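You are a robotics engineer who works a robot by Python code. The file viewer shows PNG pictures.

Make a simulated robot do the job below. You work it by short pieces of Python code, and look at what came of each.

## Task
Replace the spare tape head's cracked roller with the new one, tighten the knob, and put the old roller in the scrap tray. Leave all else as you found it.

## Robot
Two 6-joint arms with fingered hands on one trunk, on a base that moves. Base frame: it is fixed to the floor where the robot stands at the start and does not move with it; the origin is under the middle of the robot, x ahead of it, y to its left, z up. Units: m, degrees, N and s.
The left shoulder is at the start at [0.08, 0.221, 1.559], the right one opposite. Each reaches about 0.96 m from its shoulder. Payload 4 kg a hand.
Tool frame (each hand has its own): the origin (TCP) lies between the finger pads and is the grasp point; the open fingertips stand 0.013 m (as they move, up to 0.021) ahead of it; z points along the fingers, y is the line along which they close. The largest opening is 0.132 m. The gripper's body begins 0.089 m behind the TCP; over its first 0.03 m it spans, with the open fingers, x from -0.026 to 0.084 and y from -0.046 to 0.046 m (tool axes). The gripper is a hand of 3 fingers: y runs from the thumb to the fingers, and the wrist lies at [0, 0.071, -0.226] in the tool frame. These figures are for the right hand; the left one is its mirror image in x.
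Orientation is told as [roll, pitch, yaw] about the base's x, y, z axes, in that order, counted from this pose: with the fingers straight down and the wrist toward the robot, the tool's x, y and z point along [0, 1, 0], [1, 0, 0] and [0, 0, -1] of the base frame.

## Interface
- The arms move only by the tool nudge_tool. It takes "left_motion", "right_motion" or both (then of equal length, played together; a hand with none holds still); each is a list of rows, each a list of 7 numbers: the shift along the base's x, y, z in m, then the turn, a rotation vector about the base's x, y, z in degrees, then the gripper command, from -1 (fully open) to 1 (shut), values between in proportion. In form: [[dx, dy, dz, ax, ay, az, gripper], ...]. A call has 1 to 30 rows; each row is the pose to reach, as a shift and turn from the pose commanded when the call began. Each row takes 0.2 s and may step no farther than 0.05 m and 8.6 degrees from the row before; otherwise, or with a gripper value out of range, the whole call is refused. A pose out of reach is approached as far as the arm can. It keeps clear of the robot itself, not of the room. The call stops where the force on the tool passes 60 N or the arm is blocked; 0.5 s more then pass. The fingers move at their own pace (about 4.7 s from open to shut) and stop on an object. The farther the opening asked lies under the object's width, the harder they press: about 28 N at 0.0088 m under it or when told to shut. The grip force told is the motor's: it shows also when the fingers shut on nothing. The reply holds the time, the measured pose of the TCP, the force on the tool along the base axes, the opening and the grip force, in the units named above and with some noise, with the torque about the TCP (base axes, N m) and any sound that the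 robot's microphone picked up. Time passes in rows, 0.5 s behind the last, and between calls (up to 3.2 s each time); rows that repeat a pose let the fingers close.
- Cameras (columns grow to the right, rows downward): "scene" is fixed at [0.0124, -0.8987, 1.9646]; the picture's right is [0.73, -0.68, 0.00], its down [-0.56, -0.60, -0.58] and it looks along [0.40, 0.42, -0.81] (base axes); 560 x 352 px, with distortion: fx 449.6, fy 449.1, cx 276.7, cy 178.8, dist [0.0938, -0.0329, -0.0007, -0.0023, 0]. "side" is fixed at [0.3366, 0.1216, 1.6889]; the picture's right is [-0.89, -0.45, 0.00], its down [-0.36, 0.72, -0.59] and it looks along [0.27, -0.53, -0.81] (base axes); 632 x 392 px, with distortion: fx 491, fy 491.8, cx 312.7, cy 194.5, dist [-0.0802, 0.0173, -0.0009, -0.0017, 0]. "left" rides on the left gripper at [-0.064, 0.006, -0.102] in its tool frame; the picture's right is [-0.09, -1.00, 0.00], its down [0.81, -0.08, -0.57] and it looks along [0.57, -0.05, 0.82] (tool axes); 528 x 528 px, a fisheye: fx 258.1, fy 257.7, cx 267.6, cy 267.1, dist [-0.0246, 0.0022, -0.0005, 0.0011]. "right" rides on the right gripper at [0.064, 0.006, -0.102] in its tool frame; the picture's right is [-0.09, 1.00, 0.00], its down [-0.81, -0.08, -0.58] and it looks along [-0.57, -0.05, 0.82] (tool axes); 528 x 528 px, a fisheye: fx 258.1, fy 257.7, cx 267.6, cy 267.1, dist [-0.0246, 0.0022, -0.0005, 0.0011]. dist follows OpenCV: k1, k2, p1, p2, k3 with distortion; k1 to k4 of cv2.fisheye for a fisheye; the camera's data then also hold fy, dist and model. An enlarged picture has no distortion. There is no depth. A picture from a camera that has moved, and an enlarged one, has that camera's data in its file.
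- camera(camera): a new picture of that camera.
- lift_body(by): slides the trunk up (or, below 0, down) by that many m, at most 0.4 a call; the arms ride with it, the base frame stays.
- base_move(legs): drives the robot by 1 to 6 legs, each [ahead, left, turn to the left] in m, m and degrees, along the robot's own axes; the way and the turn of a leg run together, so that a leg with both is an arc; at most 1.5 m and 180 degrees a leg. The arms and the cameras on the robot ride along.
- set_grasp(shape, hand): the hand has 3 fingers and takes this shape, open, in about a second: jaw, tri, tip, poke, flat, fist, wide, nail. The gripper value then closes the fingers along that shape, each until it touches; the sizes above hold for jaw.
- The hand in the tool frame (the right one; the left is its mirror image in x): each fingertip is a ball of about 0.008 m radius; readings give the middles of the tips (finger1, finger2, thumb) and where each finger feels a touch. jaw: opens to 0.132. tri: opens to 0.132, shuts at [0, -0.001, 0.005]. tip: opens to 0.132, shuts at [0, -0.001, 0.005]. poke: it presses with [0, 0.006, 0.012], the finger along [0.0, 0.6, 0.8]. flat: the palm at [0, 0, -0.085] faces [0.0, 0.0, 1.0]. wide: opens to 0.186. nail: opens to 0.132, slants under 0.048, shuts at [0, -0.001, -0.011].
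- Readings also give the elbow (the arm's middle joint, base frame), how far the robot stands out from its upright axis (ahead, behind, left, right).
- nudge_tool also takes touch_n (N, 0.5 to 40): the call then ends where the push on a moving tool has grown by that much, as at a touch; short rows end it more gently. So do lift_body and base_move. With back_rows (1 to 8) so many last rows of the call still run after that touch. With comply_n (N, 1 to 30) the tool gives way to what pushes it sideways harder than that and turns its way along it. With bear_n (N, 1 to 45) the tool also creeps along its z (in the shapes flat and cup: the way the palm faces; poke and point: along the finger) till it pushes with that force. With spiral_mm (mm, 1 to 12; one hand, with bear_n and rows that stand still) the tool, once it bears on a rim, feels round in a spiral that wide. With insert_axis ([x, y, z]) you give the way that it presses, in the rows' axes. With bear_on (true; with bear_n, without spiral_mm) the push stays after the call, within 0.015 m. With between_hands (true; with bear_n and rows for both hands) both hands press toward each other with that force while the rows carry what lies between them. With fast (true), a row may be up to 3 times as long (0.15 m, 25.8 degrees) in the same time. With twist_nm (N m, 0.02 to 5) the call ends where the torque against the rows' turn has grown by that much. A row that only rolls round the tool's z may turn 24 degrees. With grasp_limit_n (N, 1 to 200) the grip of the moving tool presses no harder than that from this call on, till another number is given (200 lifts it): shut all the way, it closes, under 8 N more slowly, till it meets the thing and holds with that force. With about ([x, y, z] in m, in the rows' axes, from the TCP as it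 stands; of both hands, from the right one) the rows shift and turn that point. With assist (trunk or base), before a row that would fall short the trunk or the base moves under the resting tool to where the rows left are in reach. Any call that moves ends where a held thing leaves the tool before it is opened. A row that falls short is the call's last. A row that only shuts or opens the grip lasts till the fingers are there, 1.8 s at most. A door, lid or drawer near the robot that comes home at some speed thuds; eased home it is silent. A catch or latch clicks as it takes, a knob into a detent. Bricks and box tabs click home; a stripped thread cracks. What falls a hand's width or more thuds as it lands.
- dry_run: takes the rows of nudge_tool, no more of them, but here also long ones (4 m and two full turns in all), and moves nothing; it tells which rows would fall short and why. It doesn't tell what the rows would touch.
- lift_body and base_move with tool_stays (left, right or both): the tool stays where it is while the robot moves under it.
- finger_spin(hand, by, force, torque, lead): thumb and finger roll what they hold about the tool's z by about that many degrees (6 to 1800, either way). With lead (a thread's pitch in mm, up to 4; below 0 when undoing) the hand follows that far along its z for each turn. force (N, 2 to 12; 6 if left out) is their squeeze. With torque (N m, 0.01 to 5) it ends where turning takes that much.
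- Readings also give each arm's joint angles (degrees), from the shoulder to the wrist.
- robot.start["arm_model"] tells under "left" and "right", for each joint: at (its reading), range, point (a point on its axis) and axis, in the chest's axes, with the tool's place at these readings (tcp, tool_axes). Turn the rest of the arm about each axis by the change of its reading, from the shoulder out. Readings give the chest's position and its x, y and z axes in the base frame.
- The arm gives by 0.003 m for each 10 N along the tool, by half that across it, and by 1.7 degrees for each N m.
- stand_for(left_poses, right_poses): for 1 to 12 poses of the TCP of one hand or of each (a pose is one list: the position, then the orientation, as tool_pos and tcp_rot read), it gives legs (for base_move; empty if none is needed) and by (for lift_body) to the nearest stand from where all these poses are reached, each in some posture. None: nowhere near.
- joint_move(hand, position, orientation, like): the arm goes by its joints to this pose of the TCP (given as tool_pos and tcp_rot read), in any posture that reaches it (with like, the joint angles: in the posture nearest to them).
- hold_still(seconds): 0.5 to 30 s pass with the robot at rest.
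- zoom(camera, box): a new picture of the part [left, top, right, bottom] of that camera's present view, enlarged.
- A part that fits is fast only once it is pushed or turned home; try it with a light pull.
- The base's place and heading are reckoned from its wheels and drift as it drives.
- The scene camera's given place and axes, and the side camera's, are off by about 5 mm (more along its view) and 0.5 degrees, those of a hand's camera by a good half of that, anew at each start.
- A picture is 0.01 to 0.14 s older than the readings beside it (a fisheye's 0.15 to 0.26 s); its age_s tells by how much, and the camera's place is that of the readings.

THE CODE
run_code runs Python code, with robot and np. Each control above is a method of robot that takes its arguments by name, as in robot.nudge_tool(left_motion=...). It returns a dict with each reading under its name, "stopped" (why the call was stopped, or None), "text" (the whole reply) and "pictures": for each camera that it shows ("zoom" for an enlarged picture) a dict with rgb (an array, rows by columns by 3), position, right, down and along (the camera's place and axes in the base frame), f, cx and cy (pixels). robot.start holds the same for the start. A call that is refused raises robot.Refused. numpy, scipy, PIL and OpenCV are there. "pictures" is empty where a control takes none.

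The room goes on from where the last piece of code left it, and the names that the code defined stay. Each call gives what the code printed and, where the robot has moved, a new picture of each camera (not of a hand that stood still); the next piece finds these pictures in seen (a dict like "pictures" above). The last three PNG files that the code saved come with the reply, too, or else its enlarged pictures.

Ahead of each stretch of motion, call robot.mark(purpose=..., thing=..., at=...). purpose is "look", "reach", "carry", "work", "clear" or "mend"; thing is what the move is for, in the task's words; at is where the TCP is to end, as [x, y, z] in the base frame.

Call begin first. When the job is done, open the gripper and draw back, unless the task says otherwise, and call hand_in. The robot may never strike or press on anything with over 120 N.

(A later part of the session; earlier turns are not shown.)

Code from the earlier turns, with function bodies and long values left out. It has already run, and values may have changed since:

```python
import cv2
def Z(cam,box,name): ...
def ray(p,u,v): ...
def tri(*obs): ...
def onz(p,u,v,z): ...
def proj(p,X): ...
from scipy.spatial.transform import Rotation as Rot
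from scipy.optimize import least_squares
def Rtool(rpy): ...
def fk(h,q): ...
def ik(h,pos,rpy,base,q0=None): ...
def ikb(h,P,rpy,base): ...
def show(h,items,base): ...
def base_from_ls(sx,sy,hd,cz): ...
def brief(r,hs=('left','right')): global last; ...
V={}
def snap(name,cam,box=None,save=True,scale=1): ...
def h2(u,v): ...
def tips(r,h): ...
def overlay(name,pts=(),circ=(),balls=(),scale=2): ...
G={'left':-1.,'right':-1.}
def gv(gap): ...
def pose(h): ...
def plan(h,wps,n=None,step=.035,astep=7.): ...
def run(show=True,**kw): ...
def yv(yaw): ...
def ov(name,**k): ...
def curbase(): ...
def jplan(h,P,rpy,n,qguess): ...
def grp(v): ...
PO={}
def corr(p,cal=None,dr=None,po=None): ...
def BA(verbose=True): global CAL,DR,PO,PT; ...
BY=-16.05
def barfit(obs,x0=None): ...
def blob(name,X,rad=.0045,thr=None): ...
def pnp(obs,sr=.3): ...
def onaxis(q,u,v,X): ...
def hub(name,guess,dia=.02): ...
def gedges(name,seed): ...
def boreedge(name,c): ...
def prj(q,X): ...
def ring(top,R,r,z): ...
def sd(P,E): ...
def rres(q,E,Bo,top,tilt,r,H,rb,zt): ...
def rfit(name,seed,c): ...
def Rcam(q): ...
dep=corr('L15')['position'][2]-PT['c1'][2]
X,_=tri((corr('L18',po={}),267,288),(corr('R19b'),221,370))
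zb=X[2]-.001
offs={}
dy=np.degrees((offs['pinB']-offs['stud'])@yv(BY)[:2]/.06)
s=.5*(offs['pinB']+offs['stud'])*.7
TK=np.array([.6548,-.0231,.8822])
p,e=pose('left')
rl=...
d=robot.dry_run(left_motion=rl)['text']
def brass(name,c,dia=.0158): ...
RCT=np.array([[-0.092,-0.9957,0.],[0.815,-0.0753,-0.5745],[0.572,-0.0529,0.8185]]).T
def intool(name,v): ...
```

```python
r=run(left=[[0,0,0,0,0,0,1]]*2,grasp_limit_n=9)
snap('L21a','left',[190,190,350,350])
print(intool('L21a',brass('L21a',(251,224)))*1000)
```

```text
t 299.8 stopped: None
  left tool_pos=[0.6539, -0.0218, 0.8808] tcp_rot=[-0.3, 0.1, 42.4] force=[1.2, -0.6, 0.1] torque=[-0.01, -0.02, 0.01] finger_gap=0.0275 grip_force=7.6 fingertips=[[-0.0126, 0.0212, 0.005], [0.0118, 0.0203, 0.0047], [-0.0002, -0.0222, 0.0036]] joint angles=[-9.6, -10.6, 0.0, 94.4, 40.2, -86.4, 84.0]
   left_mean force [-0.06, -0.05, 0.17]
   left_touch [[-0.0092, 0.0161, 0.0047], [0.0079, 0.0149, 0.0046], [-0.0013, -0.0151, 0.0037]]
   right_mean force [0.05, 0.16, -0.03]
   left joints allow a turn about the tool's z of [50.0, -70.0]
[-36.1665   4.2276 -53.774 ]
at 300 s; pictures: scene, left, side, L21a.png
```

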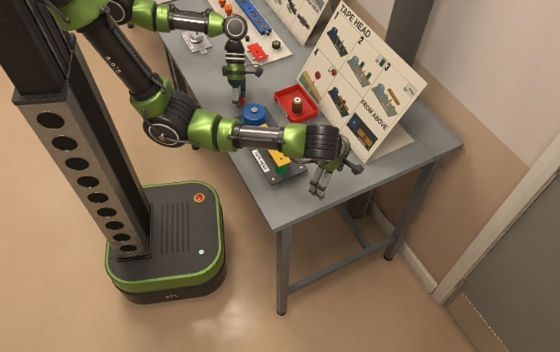

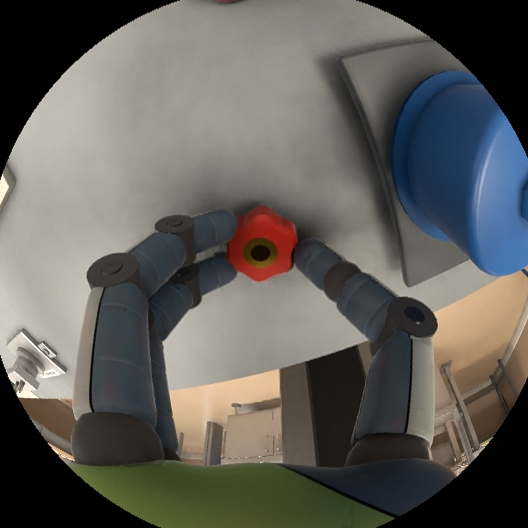

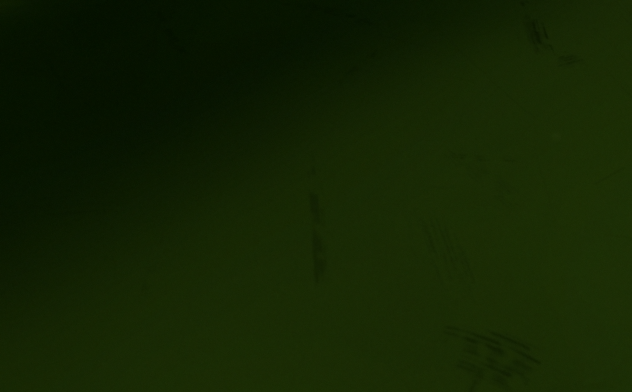

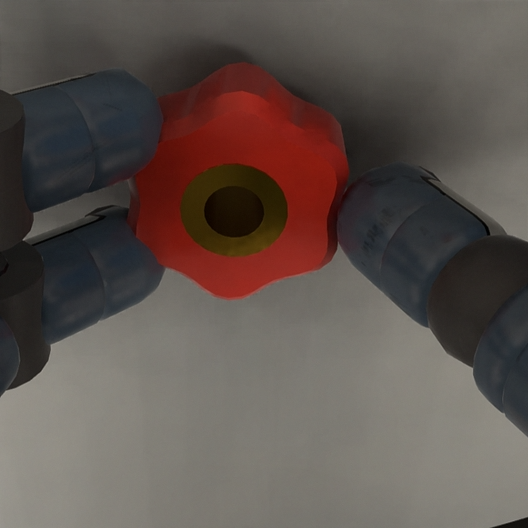

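```python
kt=intool('L21a',brass('L21a',(234,211)));print(kt*1000)
assert np.abs(kt).max()<.006
ST=np.array([.5738,-.2732,.952]);EK=[-.3,.1,42.4]
tgt=ST+[0,0,.0235]-Rtool([0,0,42.4])@np.r_[kt[:2],0];print(tgt)
robot.mark(purpose='carry',thing='knob',at=[float(tgt[0]),float(tgt[1]),.96])
p,e=pose('left')
rl=plan('left',[(p+[0,0,.05],None,1),([.648,-.045,.992],None,1),([.582,-.245,.997],None,1),(tgt+[0,0,.003],EK,1)],step=.03)
lr=list(rl[-1]);lr[2]-=.002;rl.append(list(lr));lr[2]-=.001;rl.append(list(lr))
d=robot.dry_run(left_motion=rl)['text'];print(d)
if d.startswith('every'):
    r=run(left=rl)
    snap('L22a','left',[190,190,350,350]);snap('L22b','left',[300,50,420,220]);snap('R19e','right',[205,355,290,440])
```

```text
[-0.376   2.9864  1.0473]
[ 0.5713 -0.2749  0.9755]
every row is in reach
left fingertips at the last pose, as now bent (base frame): [[0.596, -0.271, 0.971], [0.579, -0.254, 0.971], [0.556, -0.291, 0.972]]
t 303.5 stopped: None
  left tool_pos=[0.5722, -0.2774, 0.9768] tcp_rot=[-0.3, 0.0, 42.4] force=[0.0, -0.1, -0.3] torque=[-0.01, 0.01, 0.01] finger_gap=0.0274 grip_force=9.4 fingertips=[[-0.0126, 0.0212, 0.005], [0.0118, 0.0203, 0.0047], [-0.0004, -0.0222, 0.0025]] joint angles=[-38.7, 16.7, 0.0, 78.5, 35.9, -77.0, 114.1]
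   left_touch [[-0.0092, 0.0156, 0.0055], [0.0081, 0.0151, 0.0049], [-0.0016, -0.0152, 0.0039]]
   left joints allow a turn about the tool's z of [70.0, -50.0]
at 303 s; pictures: scene, left, side, L22a.png, L22b.png, R19e.png
```

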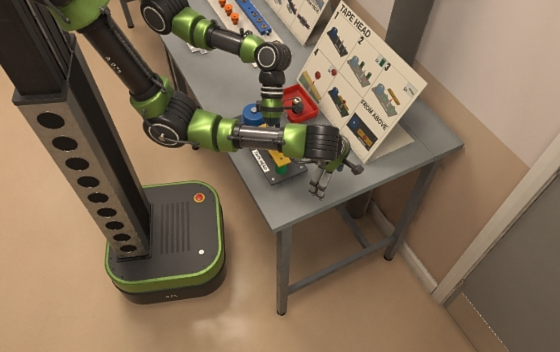

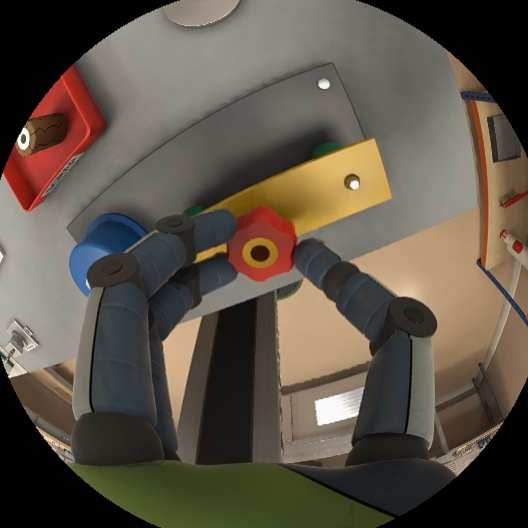

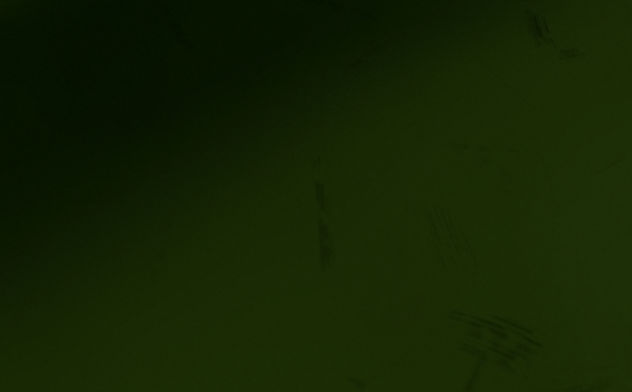

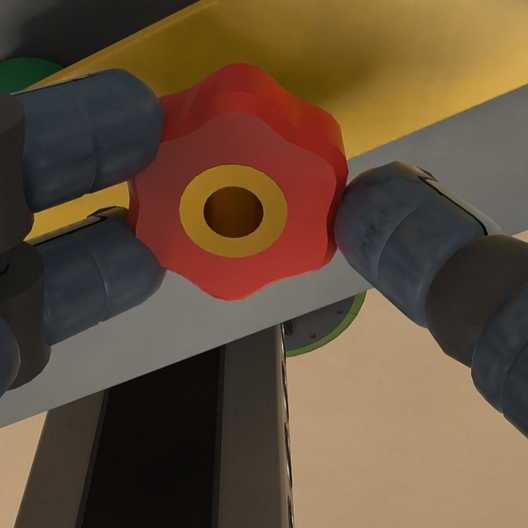

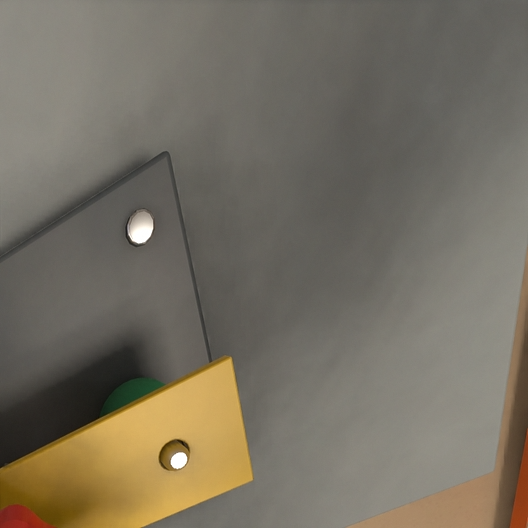

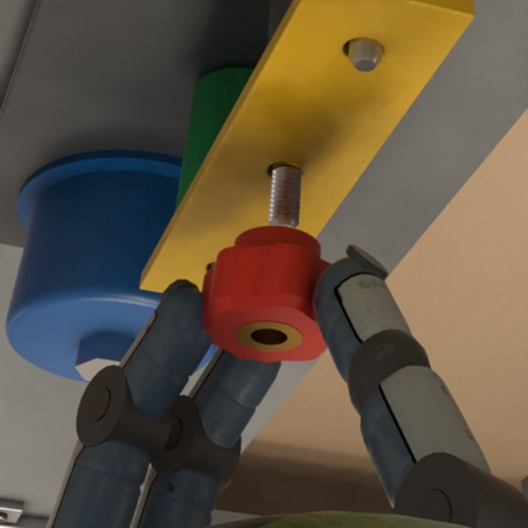

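```python
snap('R20a','right',[200,290,325,435]);snap('R20b','right',[205,355,290,440],save=False)
snap('L22c','left',[50,195,110,255],save=False);snap('L22','left',save=False)
t,PO['R20']=pnp([(PT['s1'],'R20a',*blob('R20a',PT['s1'],.006)),(PT['s2'],'R20a',*blob('R20a',PT['s2'],.006)),(PT['pinB'],'R20b',365,63.5)],.1)
t,PO['L22']=pnp([(PT['s1'],'L22b',140.5,226.5),(PT['pinB'],'L22b',178.5,460.5),(PT['c1']+.0006*yv(BY),'L22b',232,356),(PT['c2']+.0006*yv(BY),'L22b',254,480.5)],.1)
X,e_=tri((corr('L22a'),233.5,212),(corr('R20b'),269,336.5));print('tri',(X-PT['stud'])*1000,e_)
X2=corr('L22a')['position']+brass('L22a',(234,211));print('size',(X2-PT['stud'])*1000)
X3=corr('L4a')['position']+brass('L4a',(248,218));print('ref on stud',(X3-PT['stud'])*1000)
ov('R20b',pts=[PT['stud'],PT['pinB'],np.r_[PT['stud'][:2],.938],np.r_[PT['stud'][:2],X[2]]],circ=[(X-[0,0,.0207],.011)],scale=2)
```

```text
R20a reported [ 0.5709 -0.498   0.9906] model [ 0.571  -0.498   0.9932] rot [ 0.0408 -0.0728  0.2041] res 5.9
L22b reported [ 0.5714 -0.2762  0.9785] model [ 0.5708 -0.2759  0.9787] rot [ 0.0002 -0.0077  0.0394] res 1.1
tri [ 1.8097 -4.6224 27.8285] [0.0007, 0.0007]
size [ 1.3871 -3.4945 24.9278]
ref on stud [-0.099   0.1851  5.7857]
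at 303 s; pictures: R20a.png, R20b_o.png
```

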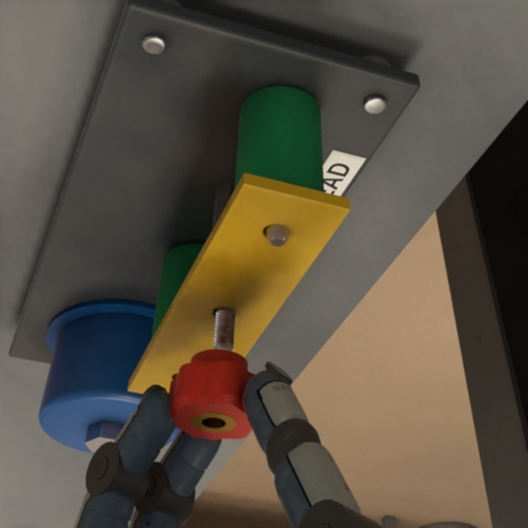

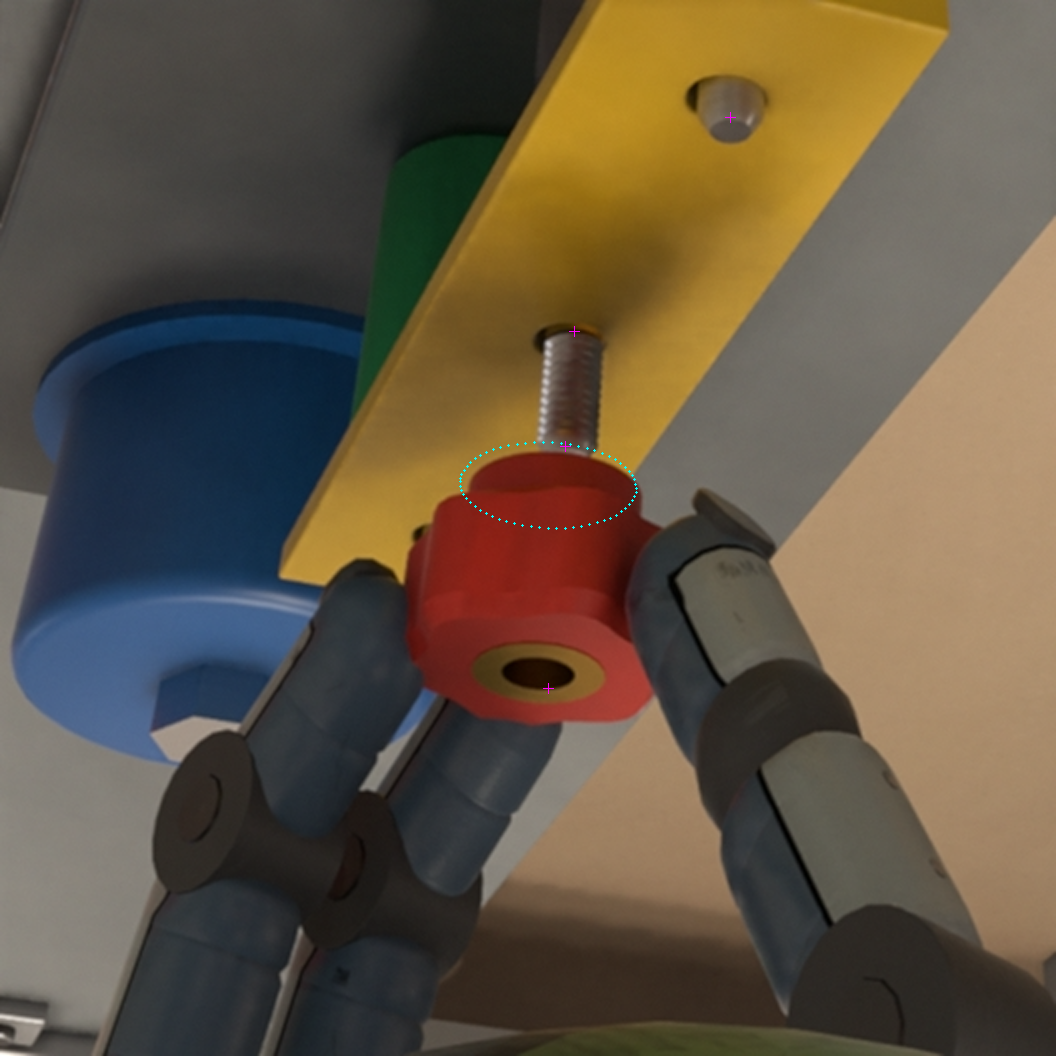

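```python
t,PO['R20']=pnp([(PT['s1'],'R20a',153,45.5),(PT['s2'],'R20a',374.5,105.5),(PT['pinB'],'R20b',365,64)],.1)
X,e_=tri((corr('L22a'),233.5,212),(corr('R20b'),269,336.5));print('tri',(X-PT['stud'])*1000,e_)
s=PT['stud']-(.6*X+.4*X2);print(s)
r=run(left=[[float(s[0]),float(s[1]),-.001,0,0,0,1],[float(s[0]),float(s[1]),-.002,0,0,0,1]],touch_n=3)
snap('L23a','left',[190,190,350,350]);snap('L23b','left',[300,50,420,220]);snap('R20c','right',[205,355,290,440])
```

```text
R20a reported [ 0.5709 -0.498   0.9906] model [ 0.5705 -0.4979  0.9918] rot [ 0.0111  0.025  -0.0094] res 0.6
tri [ 1.6797 -4.1693 26.3941] [0.0003, 0.0003]
[-0.0016  0.0039 -0.0258]
t 304.4 stopped: None
  left tool_pos=[0.5711, -0.273, 0.9734] tcp_rot=[-0.3, 0.1, 42.4] force=[-0.3, -0.2, -0.6] torque=[0.05, 0.02, 0.0] finger_gap=0.0274 grip_force=9.2 fingertips=[[-0.0126, 0.0212, 0.005], [0.0118, 0.0203, 0.0047], [-0.0004, -0.0222, 0.0025]] joint angles=[-38.8, 16.0, 0.0, 79.0, 36.0, -76.8, 114.0]
   left_touch [[-0.0083, 0.0153, 0.0045], [0.0078, 0.0149, 0.0048], [-0.0006, -0.0155, 0.0035]]
   left joints allow a turn about the tool's z of [70.0, -50.0]
at 304 s; pictures: scene, left, side, L23a.png, L23b.png, R20c.png
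```

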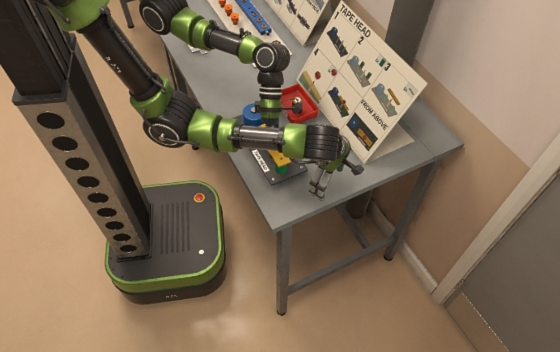

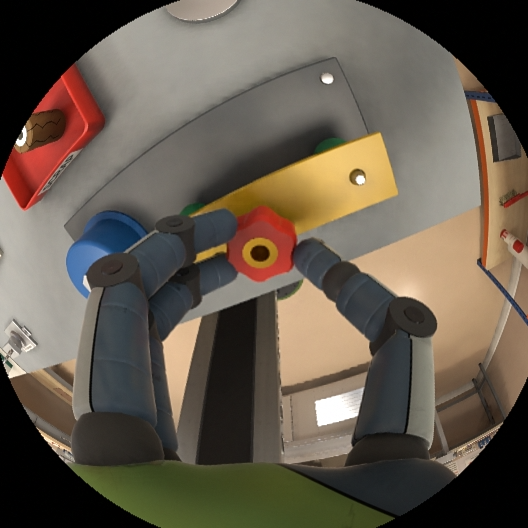

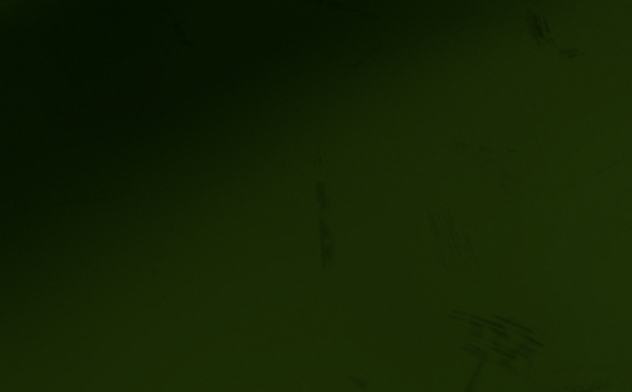

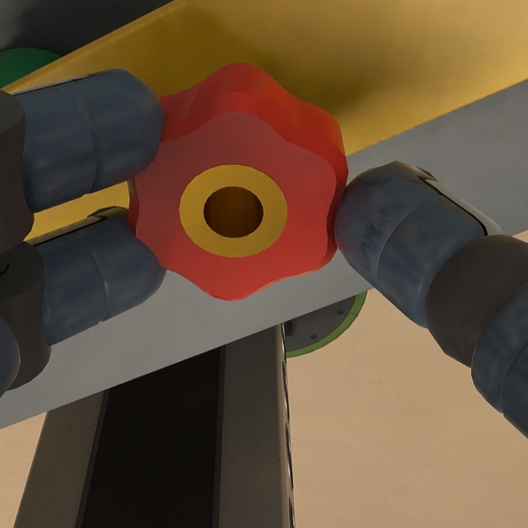

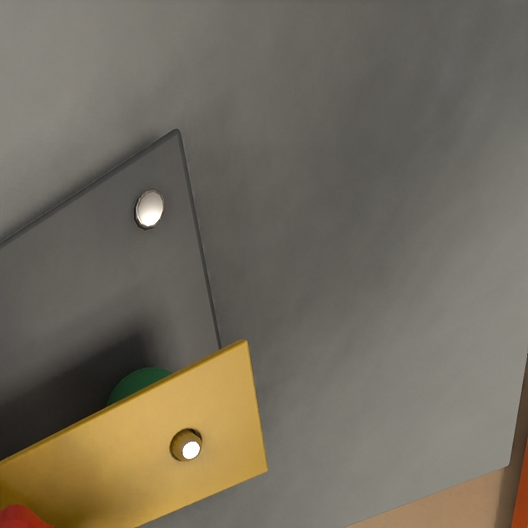

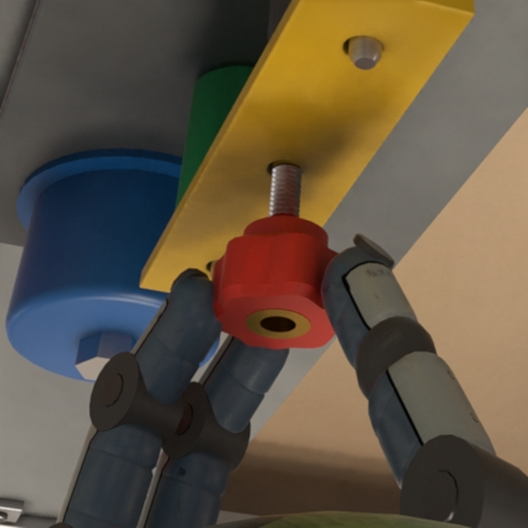

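```python
t,PO['L23']=pnp([(PT['s1'],'L23b',149.5,208.5),(PT['pinB'],'L23b',191,449.5),(PT['c1']+.0006*yv(BY),'L23b',246,340),(PT['c2']+.0006*yv(BY),'L23b',269,471)],.1)
X,e_=tri((corr('L23a'),233.5,212),(corr('R20c'),278.5,325.5));print('tri',(X-PT['stud'])*1000,e_)
X2=corr('L23a')['position']+brass('L23a',(234,211));print('size',(X2-PT['stud'])*1000)
s=PT['stud']-(.6*X+.4*X2);print(s)
assert np.abs(s[:2]).max()<.002
r=run(left=[[float(s[0]),float(s[1]),-z,0,0,0,1] for z in np.arange(.001,.0191,.0015)],touch_n=3)
snap('L24a','left',[190,190,350,350]);snap('L24b','left',[300,50,420,220]);snap('R20d','right',[205,355,290,440])
```

```text
L23b reported [ 0.5693 -0.2719  0.9745] model [ 0.5692 -0.2718  0.9754] rot [-0.0125 -0.0275 -0.0062] res 1.3
tri [-0.4064  0.4659 21.8587] [0.0002, 0.0002]
size [-0.285   0.5901 21.6924]
[ 0.0004 -0.0005 -0.0218]
t 306.9 stopped: stopped in row 10 (left hand): the force on the tool changed by as much as was asked; the commanded pose now lies on the row's line, as far along as the tool got
  left tool_pos=[0.5717, -0.2731, 0.9624] tcp_rot=[-0.3, 0.0, 42.4] force=[0.0, -0.7, -0.3] torque=[0.07, -0.01, 0.01] finger_gap=0.027 grip_force=8.9 fingertips=[[-0.0126, 0.0212, 0.005], [0.0118, 0.0203, 0.0047], [-0.0004, -0.0222, 0.0025]] joint angles=[-38.7, 16.2, 0.0, 76.7, 36.2, -75.2, 112.7]
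   left_touch [[-0.0086, 0.0158, 0.0048], [0.0081, 0.0147, 0.005], [-0.0011, -0.0151, 0.0038]]
   left joints allow a turn about the tool's z of [80.0, -50.0]
   stopped in row 10 (left hand) the force on the tool changed by as much as was asked; the commanded pose now lies on the row's line, as far along as the tool got
at 307 s; pictures: scene, left, side, L24a.png, L24b.png, R20d.png
```

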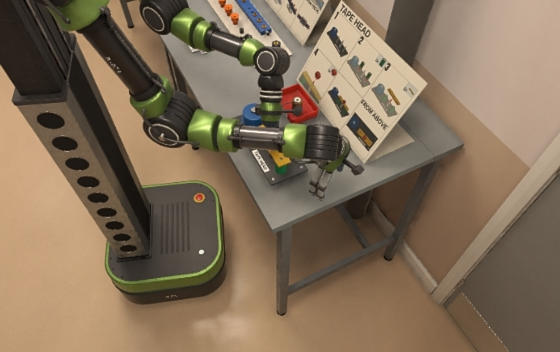

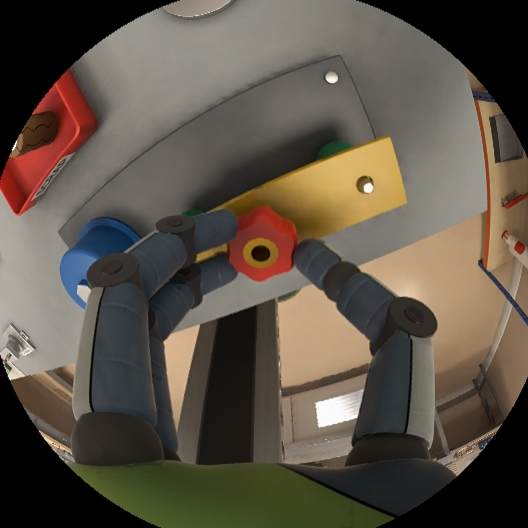

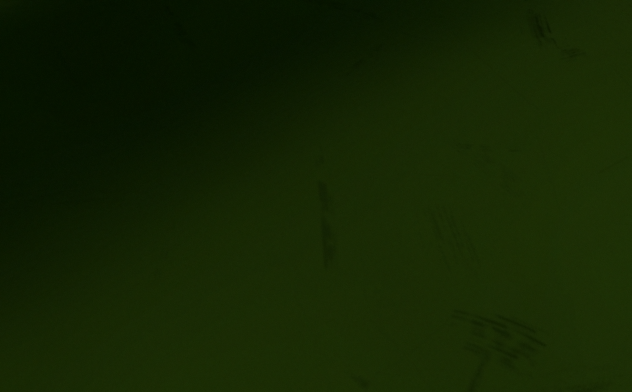

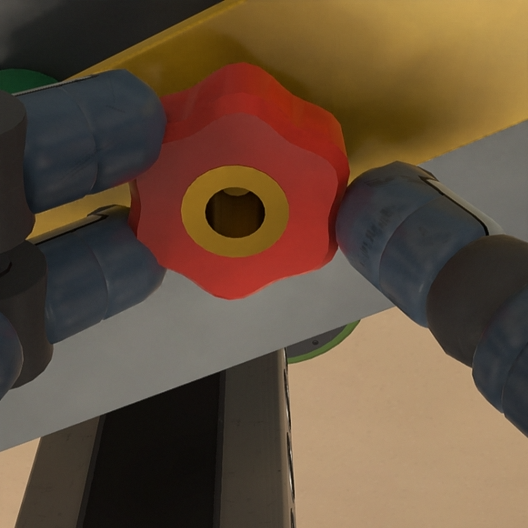

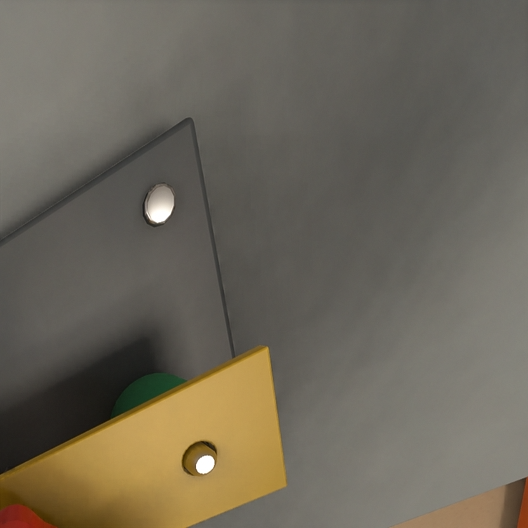

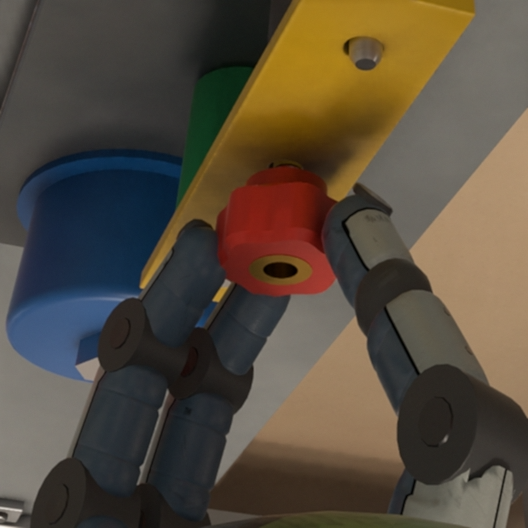

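```python
kt=intool('L24a',brass('L24a',(235,212)));print(kt*1000)
p,e=pose('left');ab=Rtool(e)@np.r_[kt[:2],0];KC=p+ab;print(KC)
robot.mark(purpose='work',thing='knob',at=[float(KC[0]),float(KC[1]),.957])
r=run(left=[[0,0,-.0006-.00005*i,0,0,-7.5*i,1] for i in range(1,9)],about=ab.tolist(),twist_nm=.3)
if r['stopped'] is None:
    c=Rot.from_euler('z',-60,degrees=True).apply(ab)-.0008*yv(42.4)
    g=gv(.041)
    rows=[[0,0,0,0,0,0,g]]+[[float(c[0]*i/8),float(c[1]*i/8),0,0,0,7.5*i,g] for i in range(1,9)]
    r=run(left=rows)
snap('L25a','left',[190,190,350,350]);snap('R20e','right',[205,355,290,440])
```

```text
[-1.5296  2.8827 -0.9048]
[ 0.5749 -0.2723  0.9624]
t 309.1 stopped: None
  left tool_pos=[0.572, -0.2689, 0.9621] tcp_rot=[-0.3, 0.0, -17.4] force=[0.2, 0.6, -0.8] torque=[-0.02, -0.01, 0.05] finger_gap=0.0267 grip_force=9.1 fingertips=[[-0.0126, 0.0212, 0.005], [0.0121, 0.0198, 0.0052], [0.0, -0.0217, 0.0031]] joint angles=[-38.8, 28.6, 0.0, 57.8, 34.5, -107.3, 61.3]
   left_touch [[-0.0093, 0.0166, 0.0046], [0.0079, 0.0147, 0.0048], [-0.0036, -0.0143, 0.003]]
   left joints allow a turn about the tool's z of [20.0, -110.0]
t 312.3 stopped: None
  left tool_pos=[0.5735, -0.273, 0.9619] tcp_rot=[0.0, 0.1, 42.7] force=[0.1, 0.4, 0.5] torque=[-0.02, 0.01, -0.02] finger_gap=0.0411 grip_force=0.2 fingertips=[[-0.0119, 0.0282, 0.0044], [0.0117, 0.0292, 0.0069], [-0.0001, -0.0287, 0.0037]] joint angles=[-38.4, 16.4, 0.0, 76.5, 36.5, -75.4, 112.7]
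   left joints allow a turn about the tool's z of [80.0, -50.0]
at 312 s; pictures: scene, left, side, L25a.png, R20e.png
```

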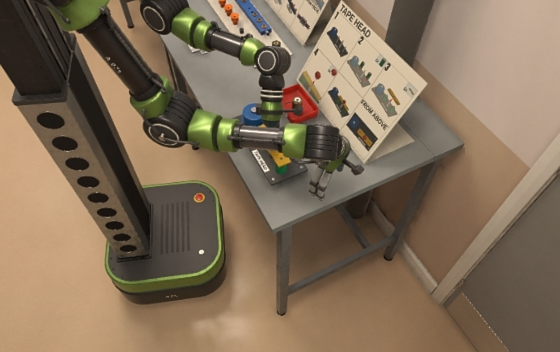

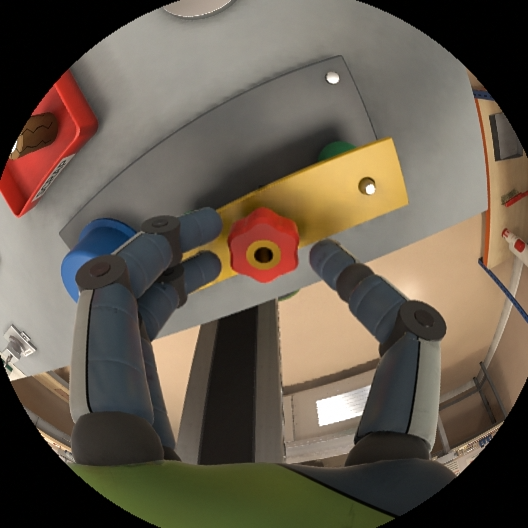

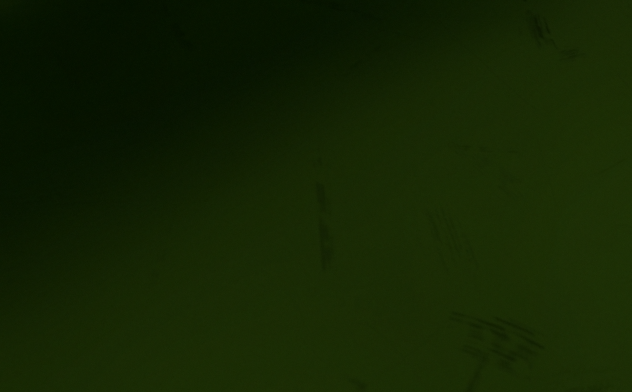

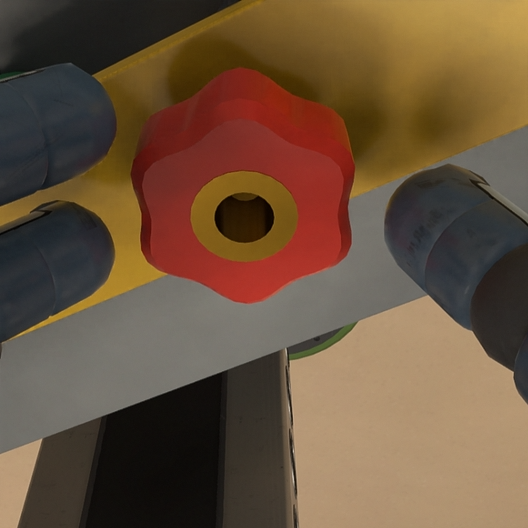

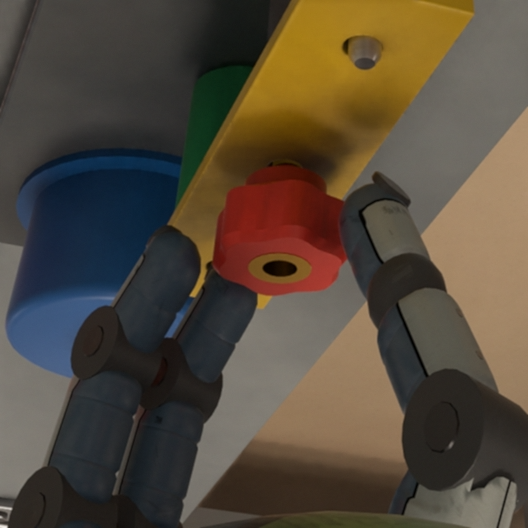

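```python
r=robot.finger_spin(hand='left',by=1800,force=8,torque=.5,lead=1.25)
brief(r,['left'])
snap('L26a','left',[190,190,350,350]);snap('R20f','right',[205,355,290,440])
```

```text
t 373.3 stopped: None
  left tool_pos=[0.5733, -0.2729, 0.9583] tcp_rot=[-1.0, 0.6, -18.2] force=[-0.1, 0.0, 0.0] torque=[-0.01, -0.01, -0.01] finger_gap=0.0372 grip_force=0.0 fingertips=[[-0.0124, 0.0257, 0.0051], [0.0121, 0.026, 0.0053], [0.001, -0.027, 0.004]] joint angles=[-38.5, 29.3, 0.0, 56.0, 34.9, -106.7, 59.5]
   left_mean force [-0.24, 0.66, -0.03]
   right_mean force [0.14, 0.0, 0.1]
   fingers rolled 600.0
   strokes 10
at 373 s; pictures: scene, left, side, L26a.png, R20f.png
```

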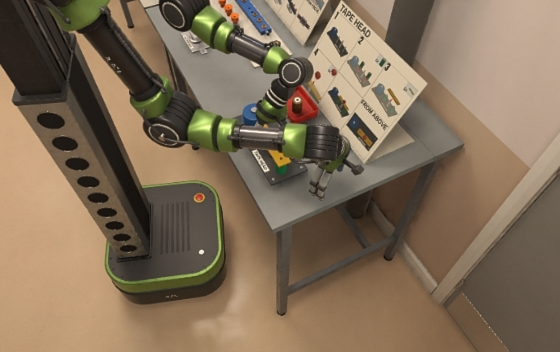

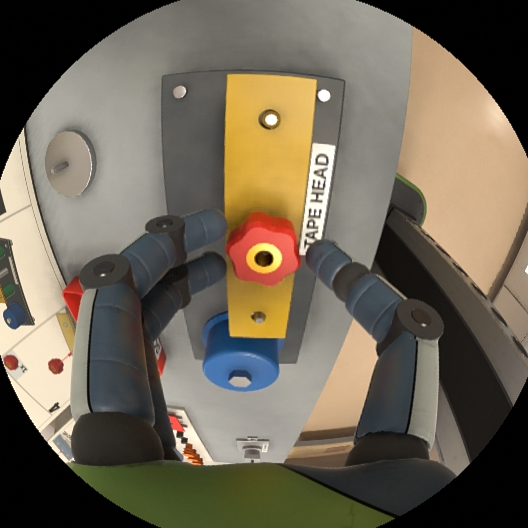

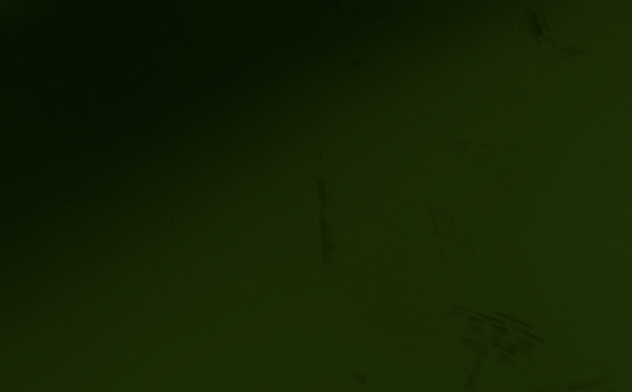

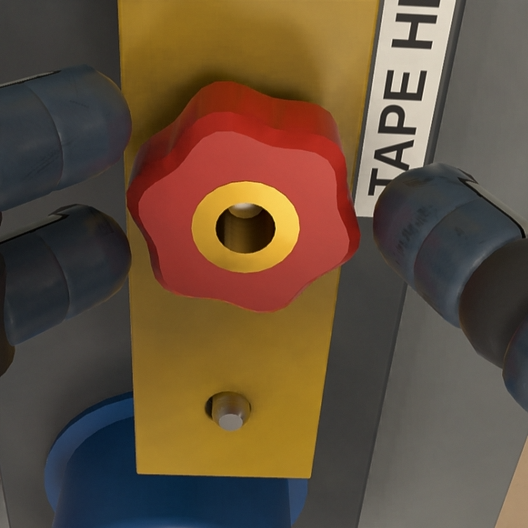

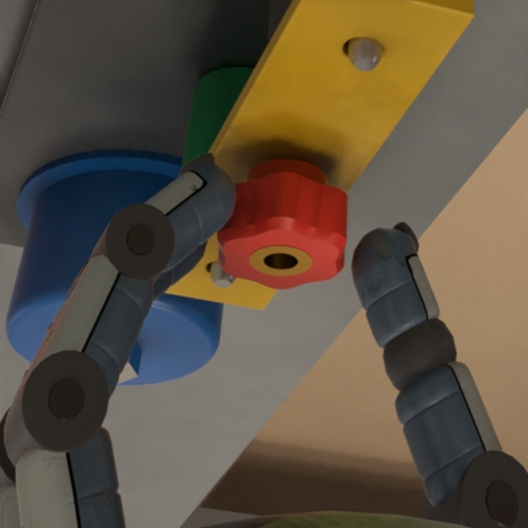

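```python
r=robot.finger_spin(hand='left',by=1800,force=8,torque=.5,lead=1.25)
brief(r,['left'])
snap('L27a','left',[190,190,350,350]);snap('R20g','right',[205,355,290,440])
```

```text
t 432.6 stopped: None
  left tool_pos=[0.5745, -0.2716, 0.9558] tcp_rot=[-2.6, 0.6, -28.1] force=[-0.4, 0.2, -0.1] torque=[-0.01, 0.0, 0.0] finger_gap=0.0362 grip_force=0.0 fingertips=[[-0.012, 0.0277, 0.0061], [0.0123, 0.0263, 0.0054], [0.001, -0.027, 0.004]] joint angles=[-38.7, 30.6, 0.0, 53.4, 31.8, -110.1, 49.4]
   left_mean force [0.29, -0.11, -0.24]
   right_mean force [-0.14, -0.02, -0.23]
   fingers rolled 550.0
   strokes 9
at 433 s; pictures: scene, left, side, L27a.png, R20g.png
```

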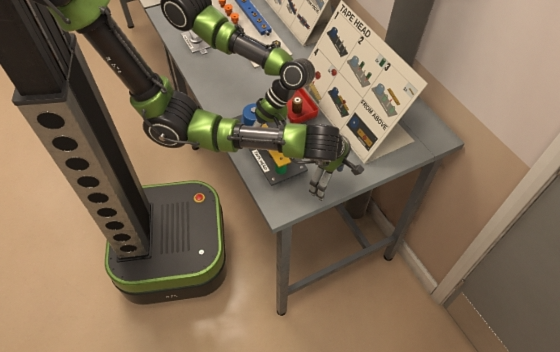

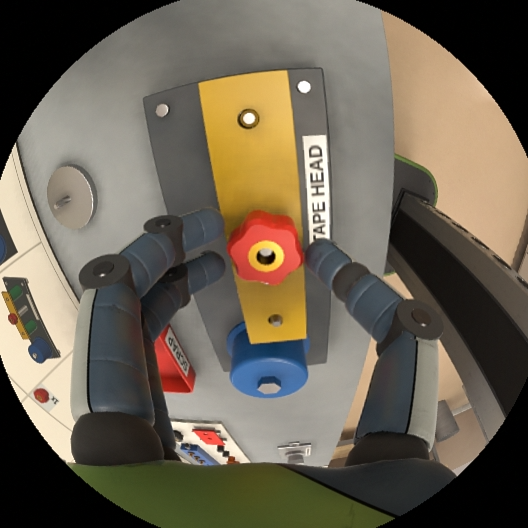

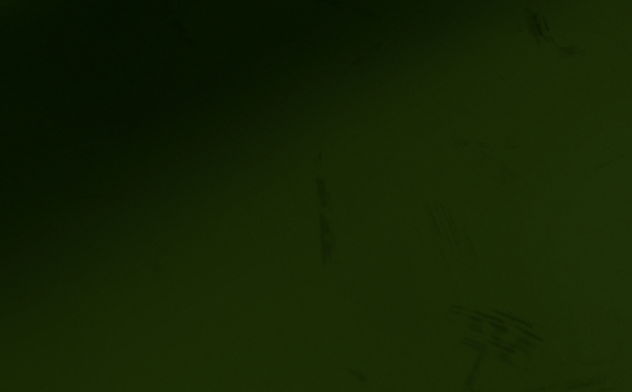

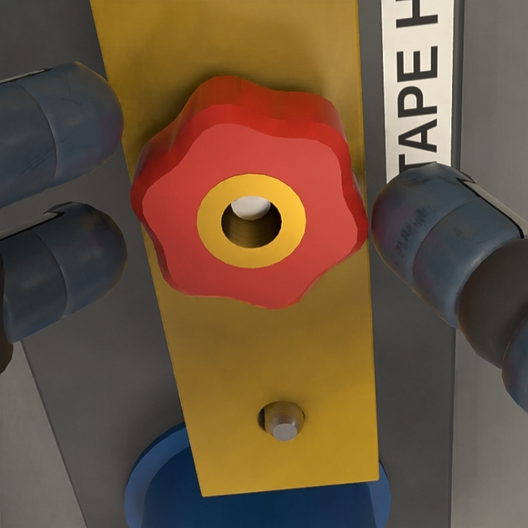

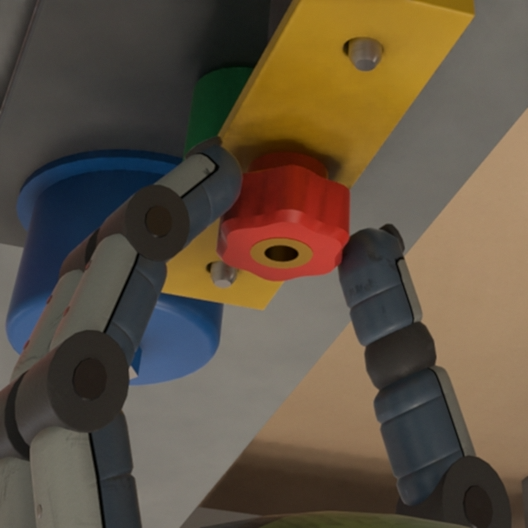

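```python
G['left']=gv(.038)
Tk=np.array([.5740,-.2728,.9565])-.0006*yv(55)
r=run(left=plan('left',[(Tk,[0,0,55],gv(.042))],astep=8))
r=robot.finger_spin(hand='left',by=540,force=8,torque=.5,lead=1.25)
brief(r,['left']);print(r['text'][-400:])
snap('L28a','left',[190,190,350,350]);snap('R20h','right',[205,355,290,440]);snap('R20i','right',[200,290,325,435])
```

```text
t 435.8 stopped: None
  left tool_pos=[0.572, -0.2734, 0.9567] tcp_rot=[0.5, 0.2, 55.0] force=[0.1, -0.1, 0.1] torque=[-0.01, -0.01, 0.01] finger_gap=0.0409 grip_force=0.0 fingertips=[[-0.0125, 0.0275, 0.0064], [0.0111, 0.0282, 0.0051], [-0.0003, -0.0299, 0.004]] joint angles=[-39.4, 14.7, 0.0, 78.0, 32.3, -67.9, 124.5]
   left joints allow a turn about the tool's z of [100.0, -30.0]
t 504.9 stopped: the twist at the wrist rose to the torque asked for
  left tool_pos=[0.5653, -0.2677, 0.9542] tcp_rot=[-0.5, -0.4, 7.0] force=[2.0, 0.2, 0.5] torque=[0.02, -0.06, 0.03] finger_gap=0.0384 grip_force=0.1 fingertips=[[-0.0119, 0.0288, 0.0066], [0.0129, 0.0263, 0.0049], [-0.0001, -0.0279, 0.0038]] joint angles=[-38.5, 22.5, 0.0, 66.4, 39.2, -94.2, 82.1]
   left_mean force [-0.14, 0.83, -0.26]
   left_touch [[-0.0106, 0.0233, 0.0059], None, None]
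   right_mean force [-0.02, 0.0, 0.29]
   fingers rolled 367.0
   strokes 10
113.7]
right_elbow: [0.3062, -0.2255, 1.2051]
trunk travel left (down, up): [-0.811, 0.029]
robot x, y, heading: [0.2956, 0.1104, -35.7]
stands out: [0.644, 0.29, 0.32, 0.454]
chest position: [0.2995, 0.1075, 1.559]
chest axes: [[0.8124, -0.5831, -0.0027], [0.5831, 0.8124, 0.001], [0.0016, -0.0024, 1.0]]
fingers rolled: 367.0
strokes: 10
stopped: the twist at the wrist rose to the torque asked for
at 505 s; pictures: scene, left, side, L28a.png, R20h.png, R20i.png
```

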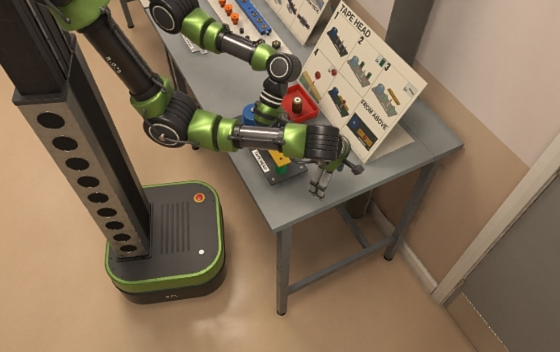

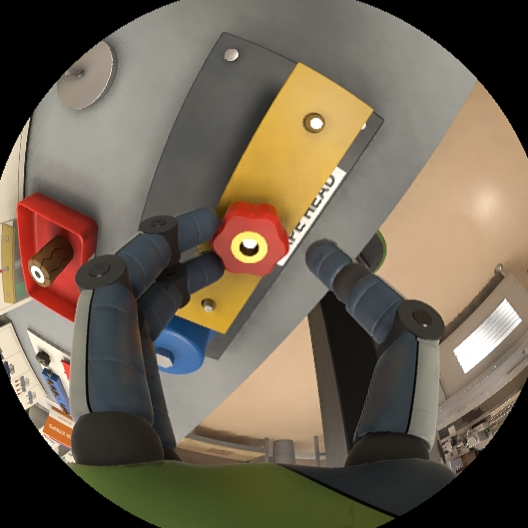

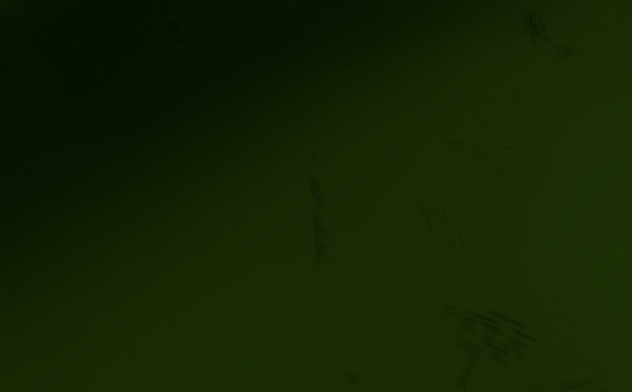

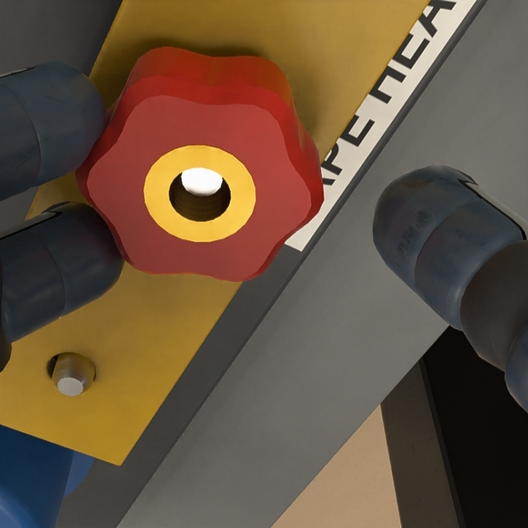

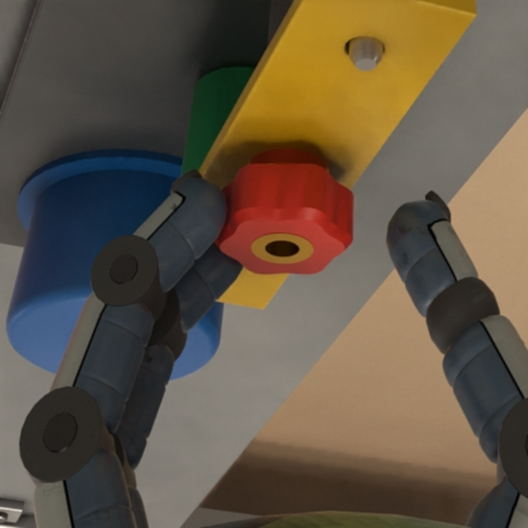

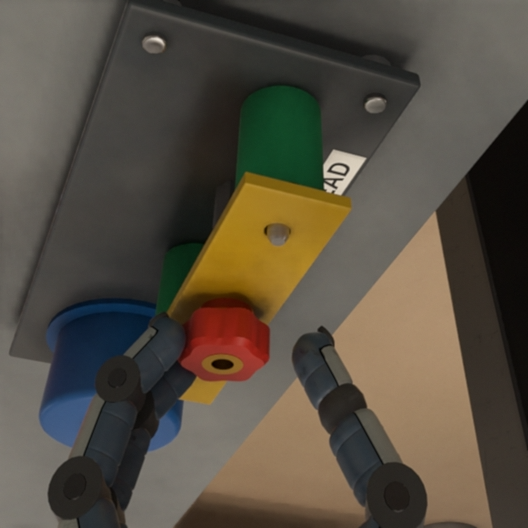

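```python
q=corr('R20h');print('top now',onaxis(q,283,248,PT['stud']),'as found',PT['knob'])
def studdepth(n,hole,edge,c):
    q=corr(n,po={});k=q['position']+brass(n,c);o,d=ray(q,*edge);h=d[:2]/np.linalg.norm(d[:2])
    return k[2]-onaxis(q,*edge,k+np.r_[h*.003,0])[2],k
def brass2(n,u0,u1,v):
    q=corr(n,po={});a=onz(q,u0,v,q['position'][2]-.1);b=onz(q,u1,v,q['position'][2]-.1);return q['position']+((a+b)/2-q['position'])*.0158/np.linalg.norm(a-b)
for n,br,edge,lobes in (('L3a',(196,302,216.5),(250,217),((131,205),(367,215))),('L28a',(144,256,194),(202,195),((76,175),(324,197)))):
    q=corr(n,po={});k=brass2(n,*br);o,d=ray(q,*edge);h=d[:2]/np.linalg.norm(d[:2])
    a,b=[onz(q,*l,k[2]-.002) for l in lobes]
    print(n,k,'stud below top',k[2]-onaxis(q,*edge,k+np.r_[h*.003,0])[2],'lobes',np.degrees(np.arctan2(*(a-b)[1::-1]))%60)
KC=k;print(KC-pose('left')[0],intool('L28a',k-q['position']))
```

```text
top now [ 0.5739 -0.2727  0.9575] as found [ 0.574  -0.2727  0.9582]
L3a [ 0.5732 -0.2728  0.9586] stud below top 0.004603743554098094 lobes 44.54948448673714
L28a [ 0.5748 -0.2733  0.9571] stud below top 0.004899516484172972 lobes 6.5625136222066125
[ 0.0095 -0.0056  0.0029] [-0.0058  0.008  -0.0036]
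at 505 s; pictures: none, as the robot has not moved
```

```python
G['left']=gv(.04)
Tk=np.array([.5738,-.2731,.9555])
robot.mark(purpose='work',thing='knob',at=Tk.tolist())
r=run(left=plan('left',[(Tk,[0,0,7],gv(.04))],n=2))
r=run(left=[[0,0,0,0,0,0,1]]*2,grasp_limit_n=28)
snap('L29a','left',[190,190,350,350])
r=run(left=[[0,0,0,0,0,-1.5*i,1] for i in range(1,21)],twist_nm=.5)
print(r['text'][-300:])
snap('L30a','left',[190,190,350,350]);snap('R20j','right',[205,355,290,440])
```

```text
t 505.9 stopped: None
  left tool_pos=[0.5734, -0.2743, 0.9561] tcp_rot=[0.0, 0.0, 7.0] force=[-0.4, 0.0, -0.5] torque=[0.0, 0.0, 0.02] finger_gap=0.0384 grip_force=0.1 fingertips=[[-0.0109, 0.0265, 0.0052], [0.0115, 0.028, 0.0047], [0.0007, -0.0292, 0.0051]] joint angles=[-37.8, 24.3, 0.0, 63.7, 39.4, -94.4, 81.3]
   left joints allow a turn about the tool's z of [60.0, -80.0]
t 507.2 stopped: None
  left tool_pos=[0.5718, -0.2756, 0.9538] tcp_rot=[0.0, -0.3, 6.7] force=[-1.7, -2.2, -0.4] torque=[0.01, -0.03, -0.17] finger_gap=0.0256 grip_force=28.0 fingertips=[[-0.012, 0.0185, 0.0044], [0.0118, 0.0219, 0.0049], [-0.0005, -0.0191, 0.0026]] joint angles=[-37.9, 24.4, 0.0, 63.5, 39.3, -94.4, 81.0]
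   left_mean force [-0.1, -0.8, 0.03]
   left_touch [[-0.0065, 0.0162, 0.0041], [0.0125, 0.017, 0.0046], [-0.0005, -0.0138, 0.0029]]
   right_mean force [0.08, -0.25, -0.19]
   left joints allow a turn about the tool's z of [60.0, -80.0]
t 513.0 stopped: stopped in row 14 (left hand): the torque grew by the amount asked; the commanded pose is now the measured one
  left tool_pos=[0.5714, -0.2774, 0.9542] tcp_rot=[-0.5, -0.1, -10.9] force=[-3.8, -4.3, 0.1] torque=[0.01, -0.07, 0.39] finger_gap=0.0241 grip_force=28.1 fingertips=[[-0.0114, 0.014, 0.0035], [0.0118, 0.0214, 0.0037], [-0.0005, -0.0191, 0.0026]] joint angles=[-38.7, 28.6, 0.0, 56.7, 36.2, -102.4, 65.7]
   left_touch [[-0.0084, 0.0102, 0.0043], [0.0105, 0.0161, 0.0039], [0.0018, -0.0127, 0.003]]
   left joints allow a turn about the tool's z of [50.0, -100.0]
   stopped in row 14 (left hand) the torque grew by the amount asked; the commanded pose is now the measured one
956, 0.1105, -35.7]
stands out: [0.644, 0.29, 0.319, 0.454]
chest position: [0.2987, 0.1066, 1.5594]
chest axes: [[0.8124, -0.583, -0.0027], [0.583, 0.8124, 0.0019], [0.0011, -0.0031, 1.0]]
stopped in row 14 (left hand): the torque grew by the amount asked; the commanded pose is now the measured one
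at 513 s; pictures: scene, left, side, L29a.png, L30a.png, R20j.png
```

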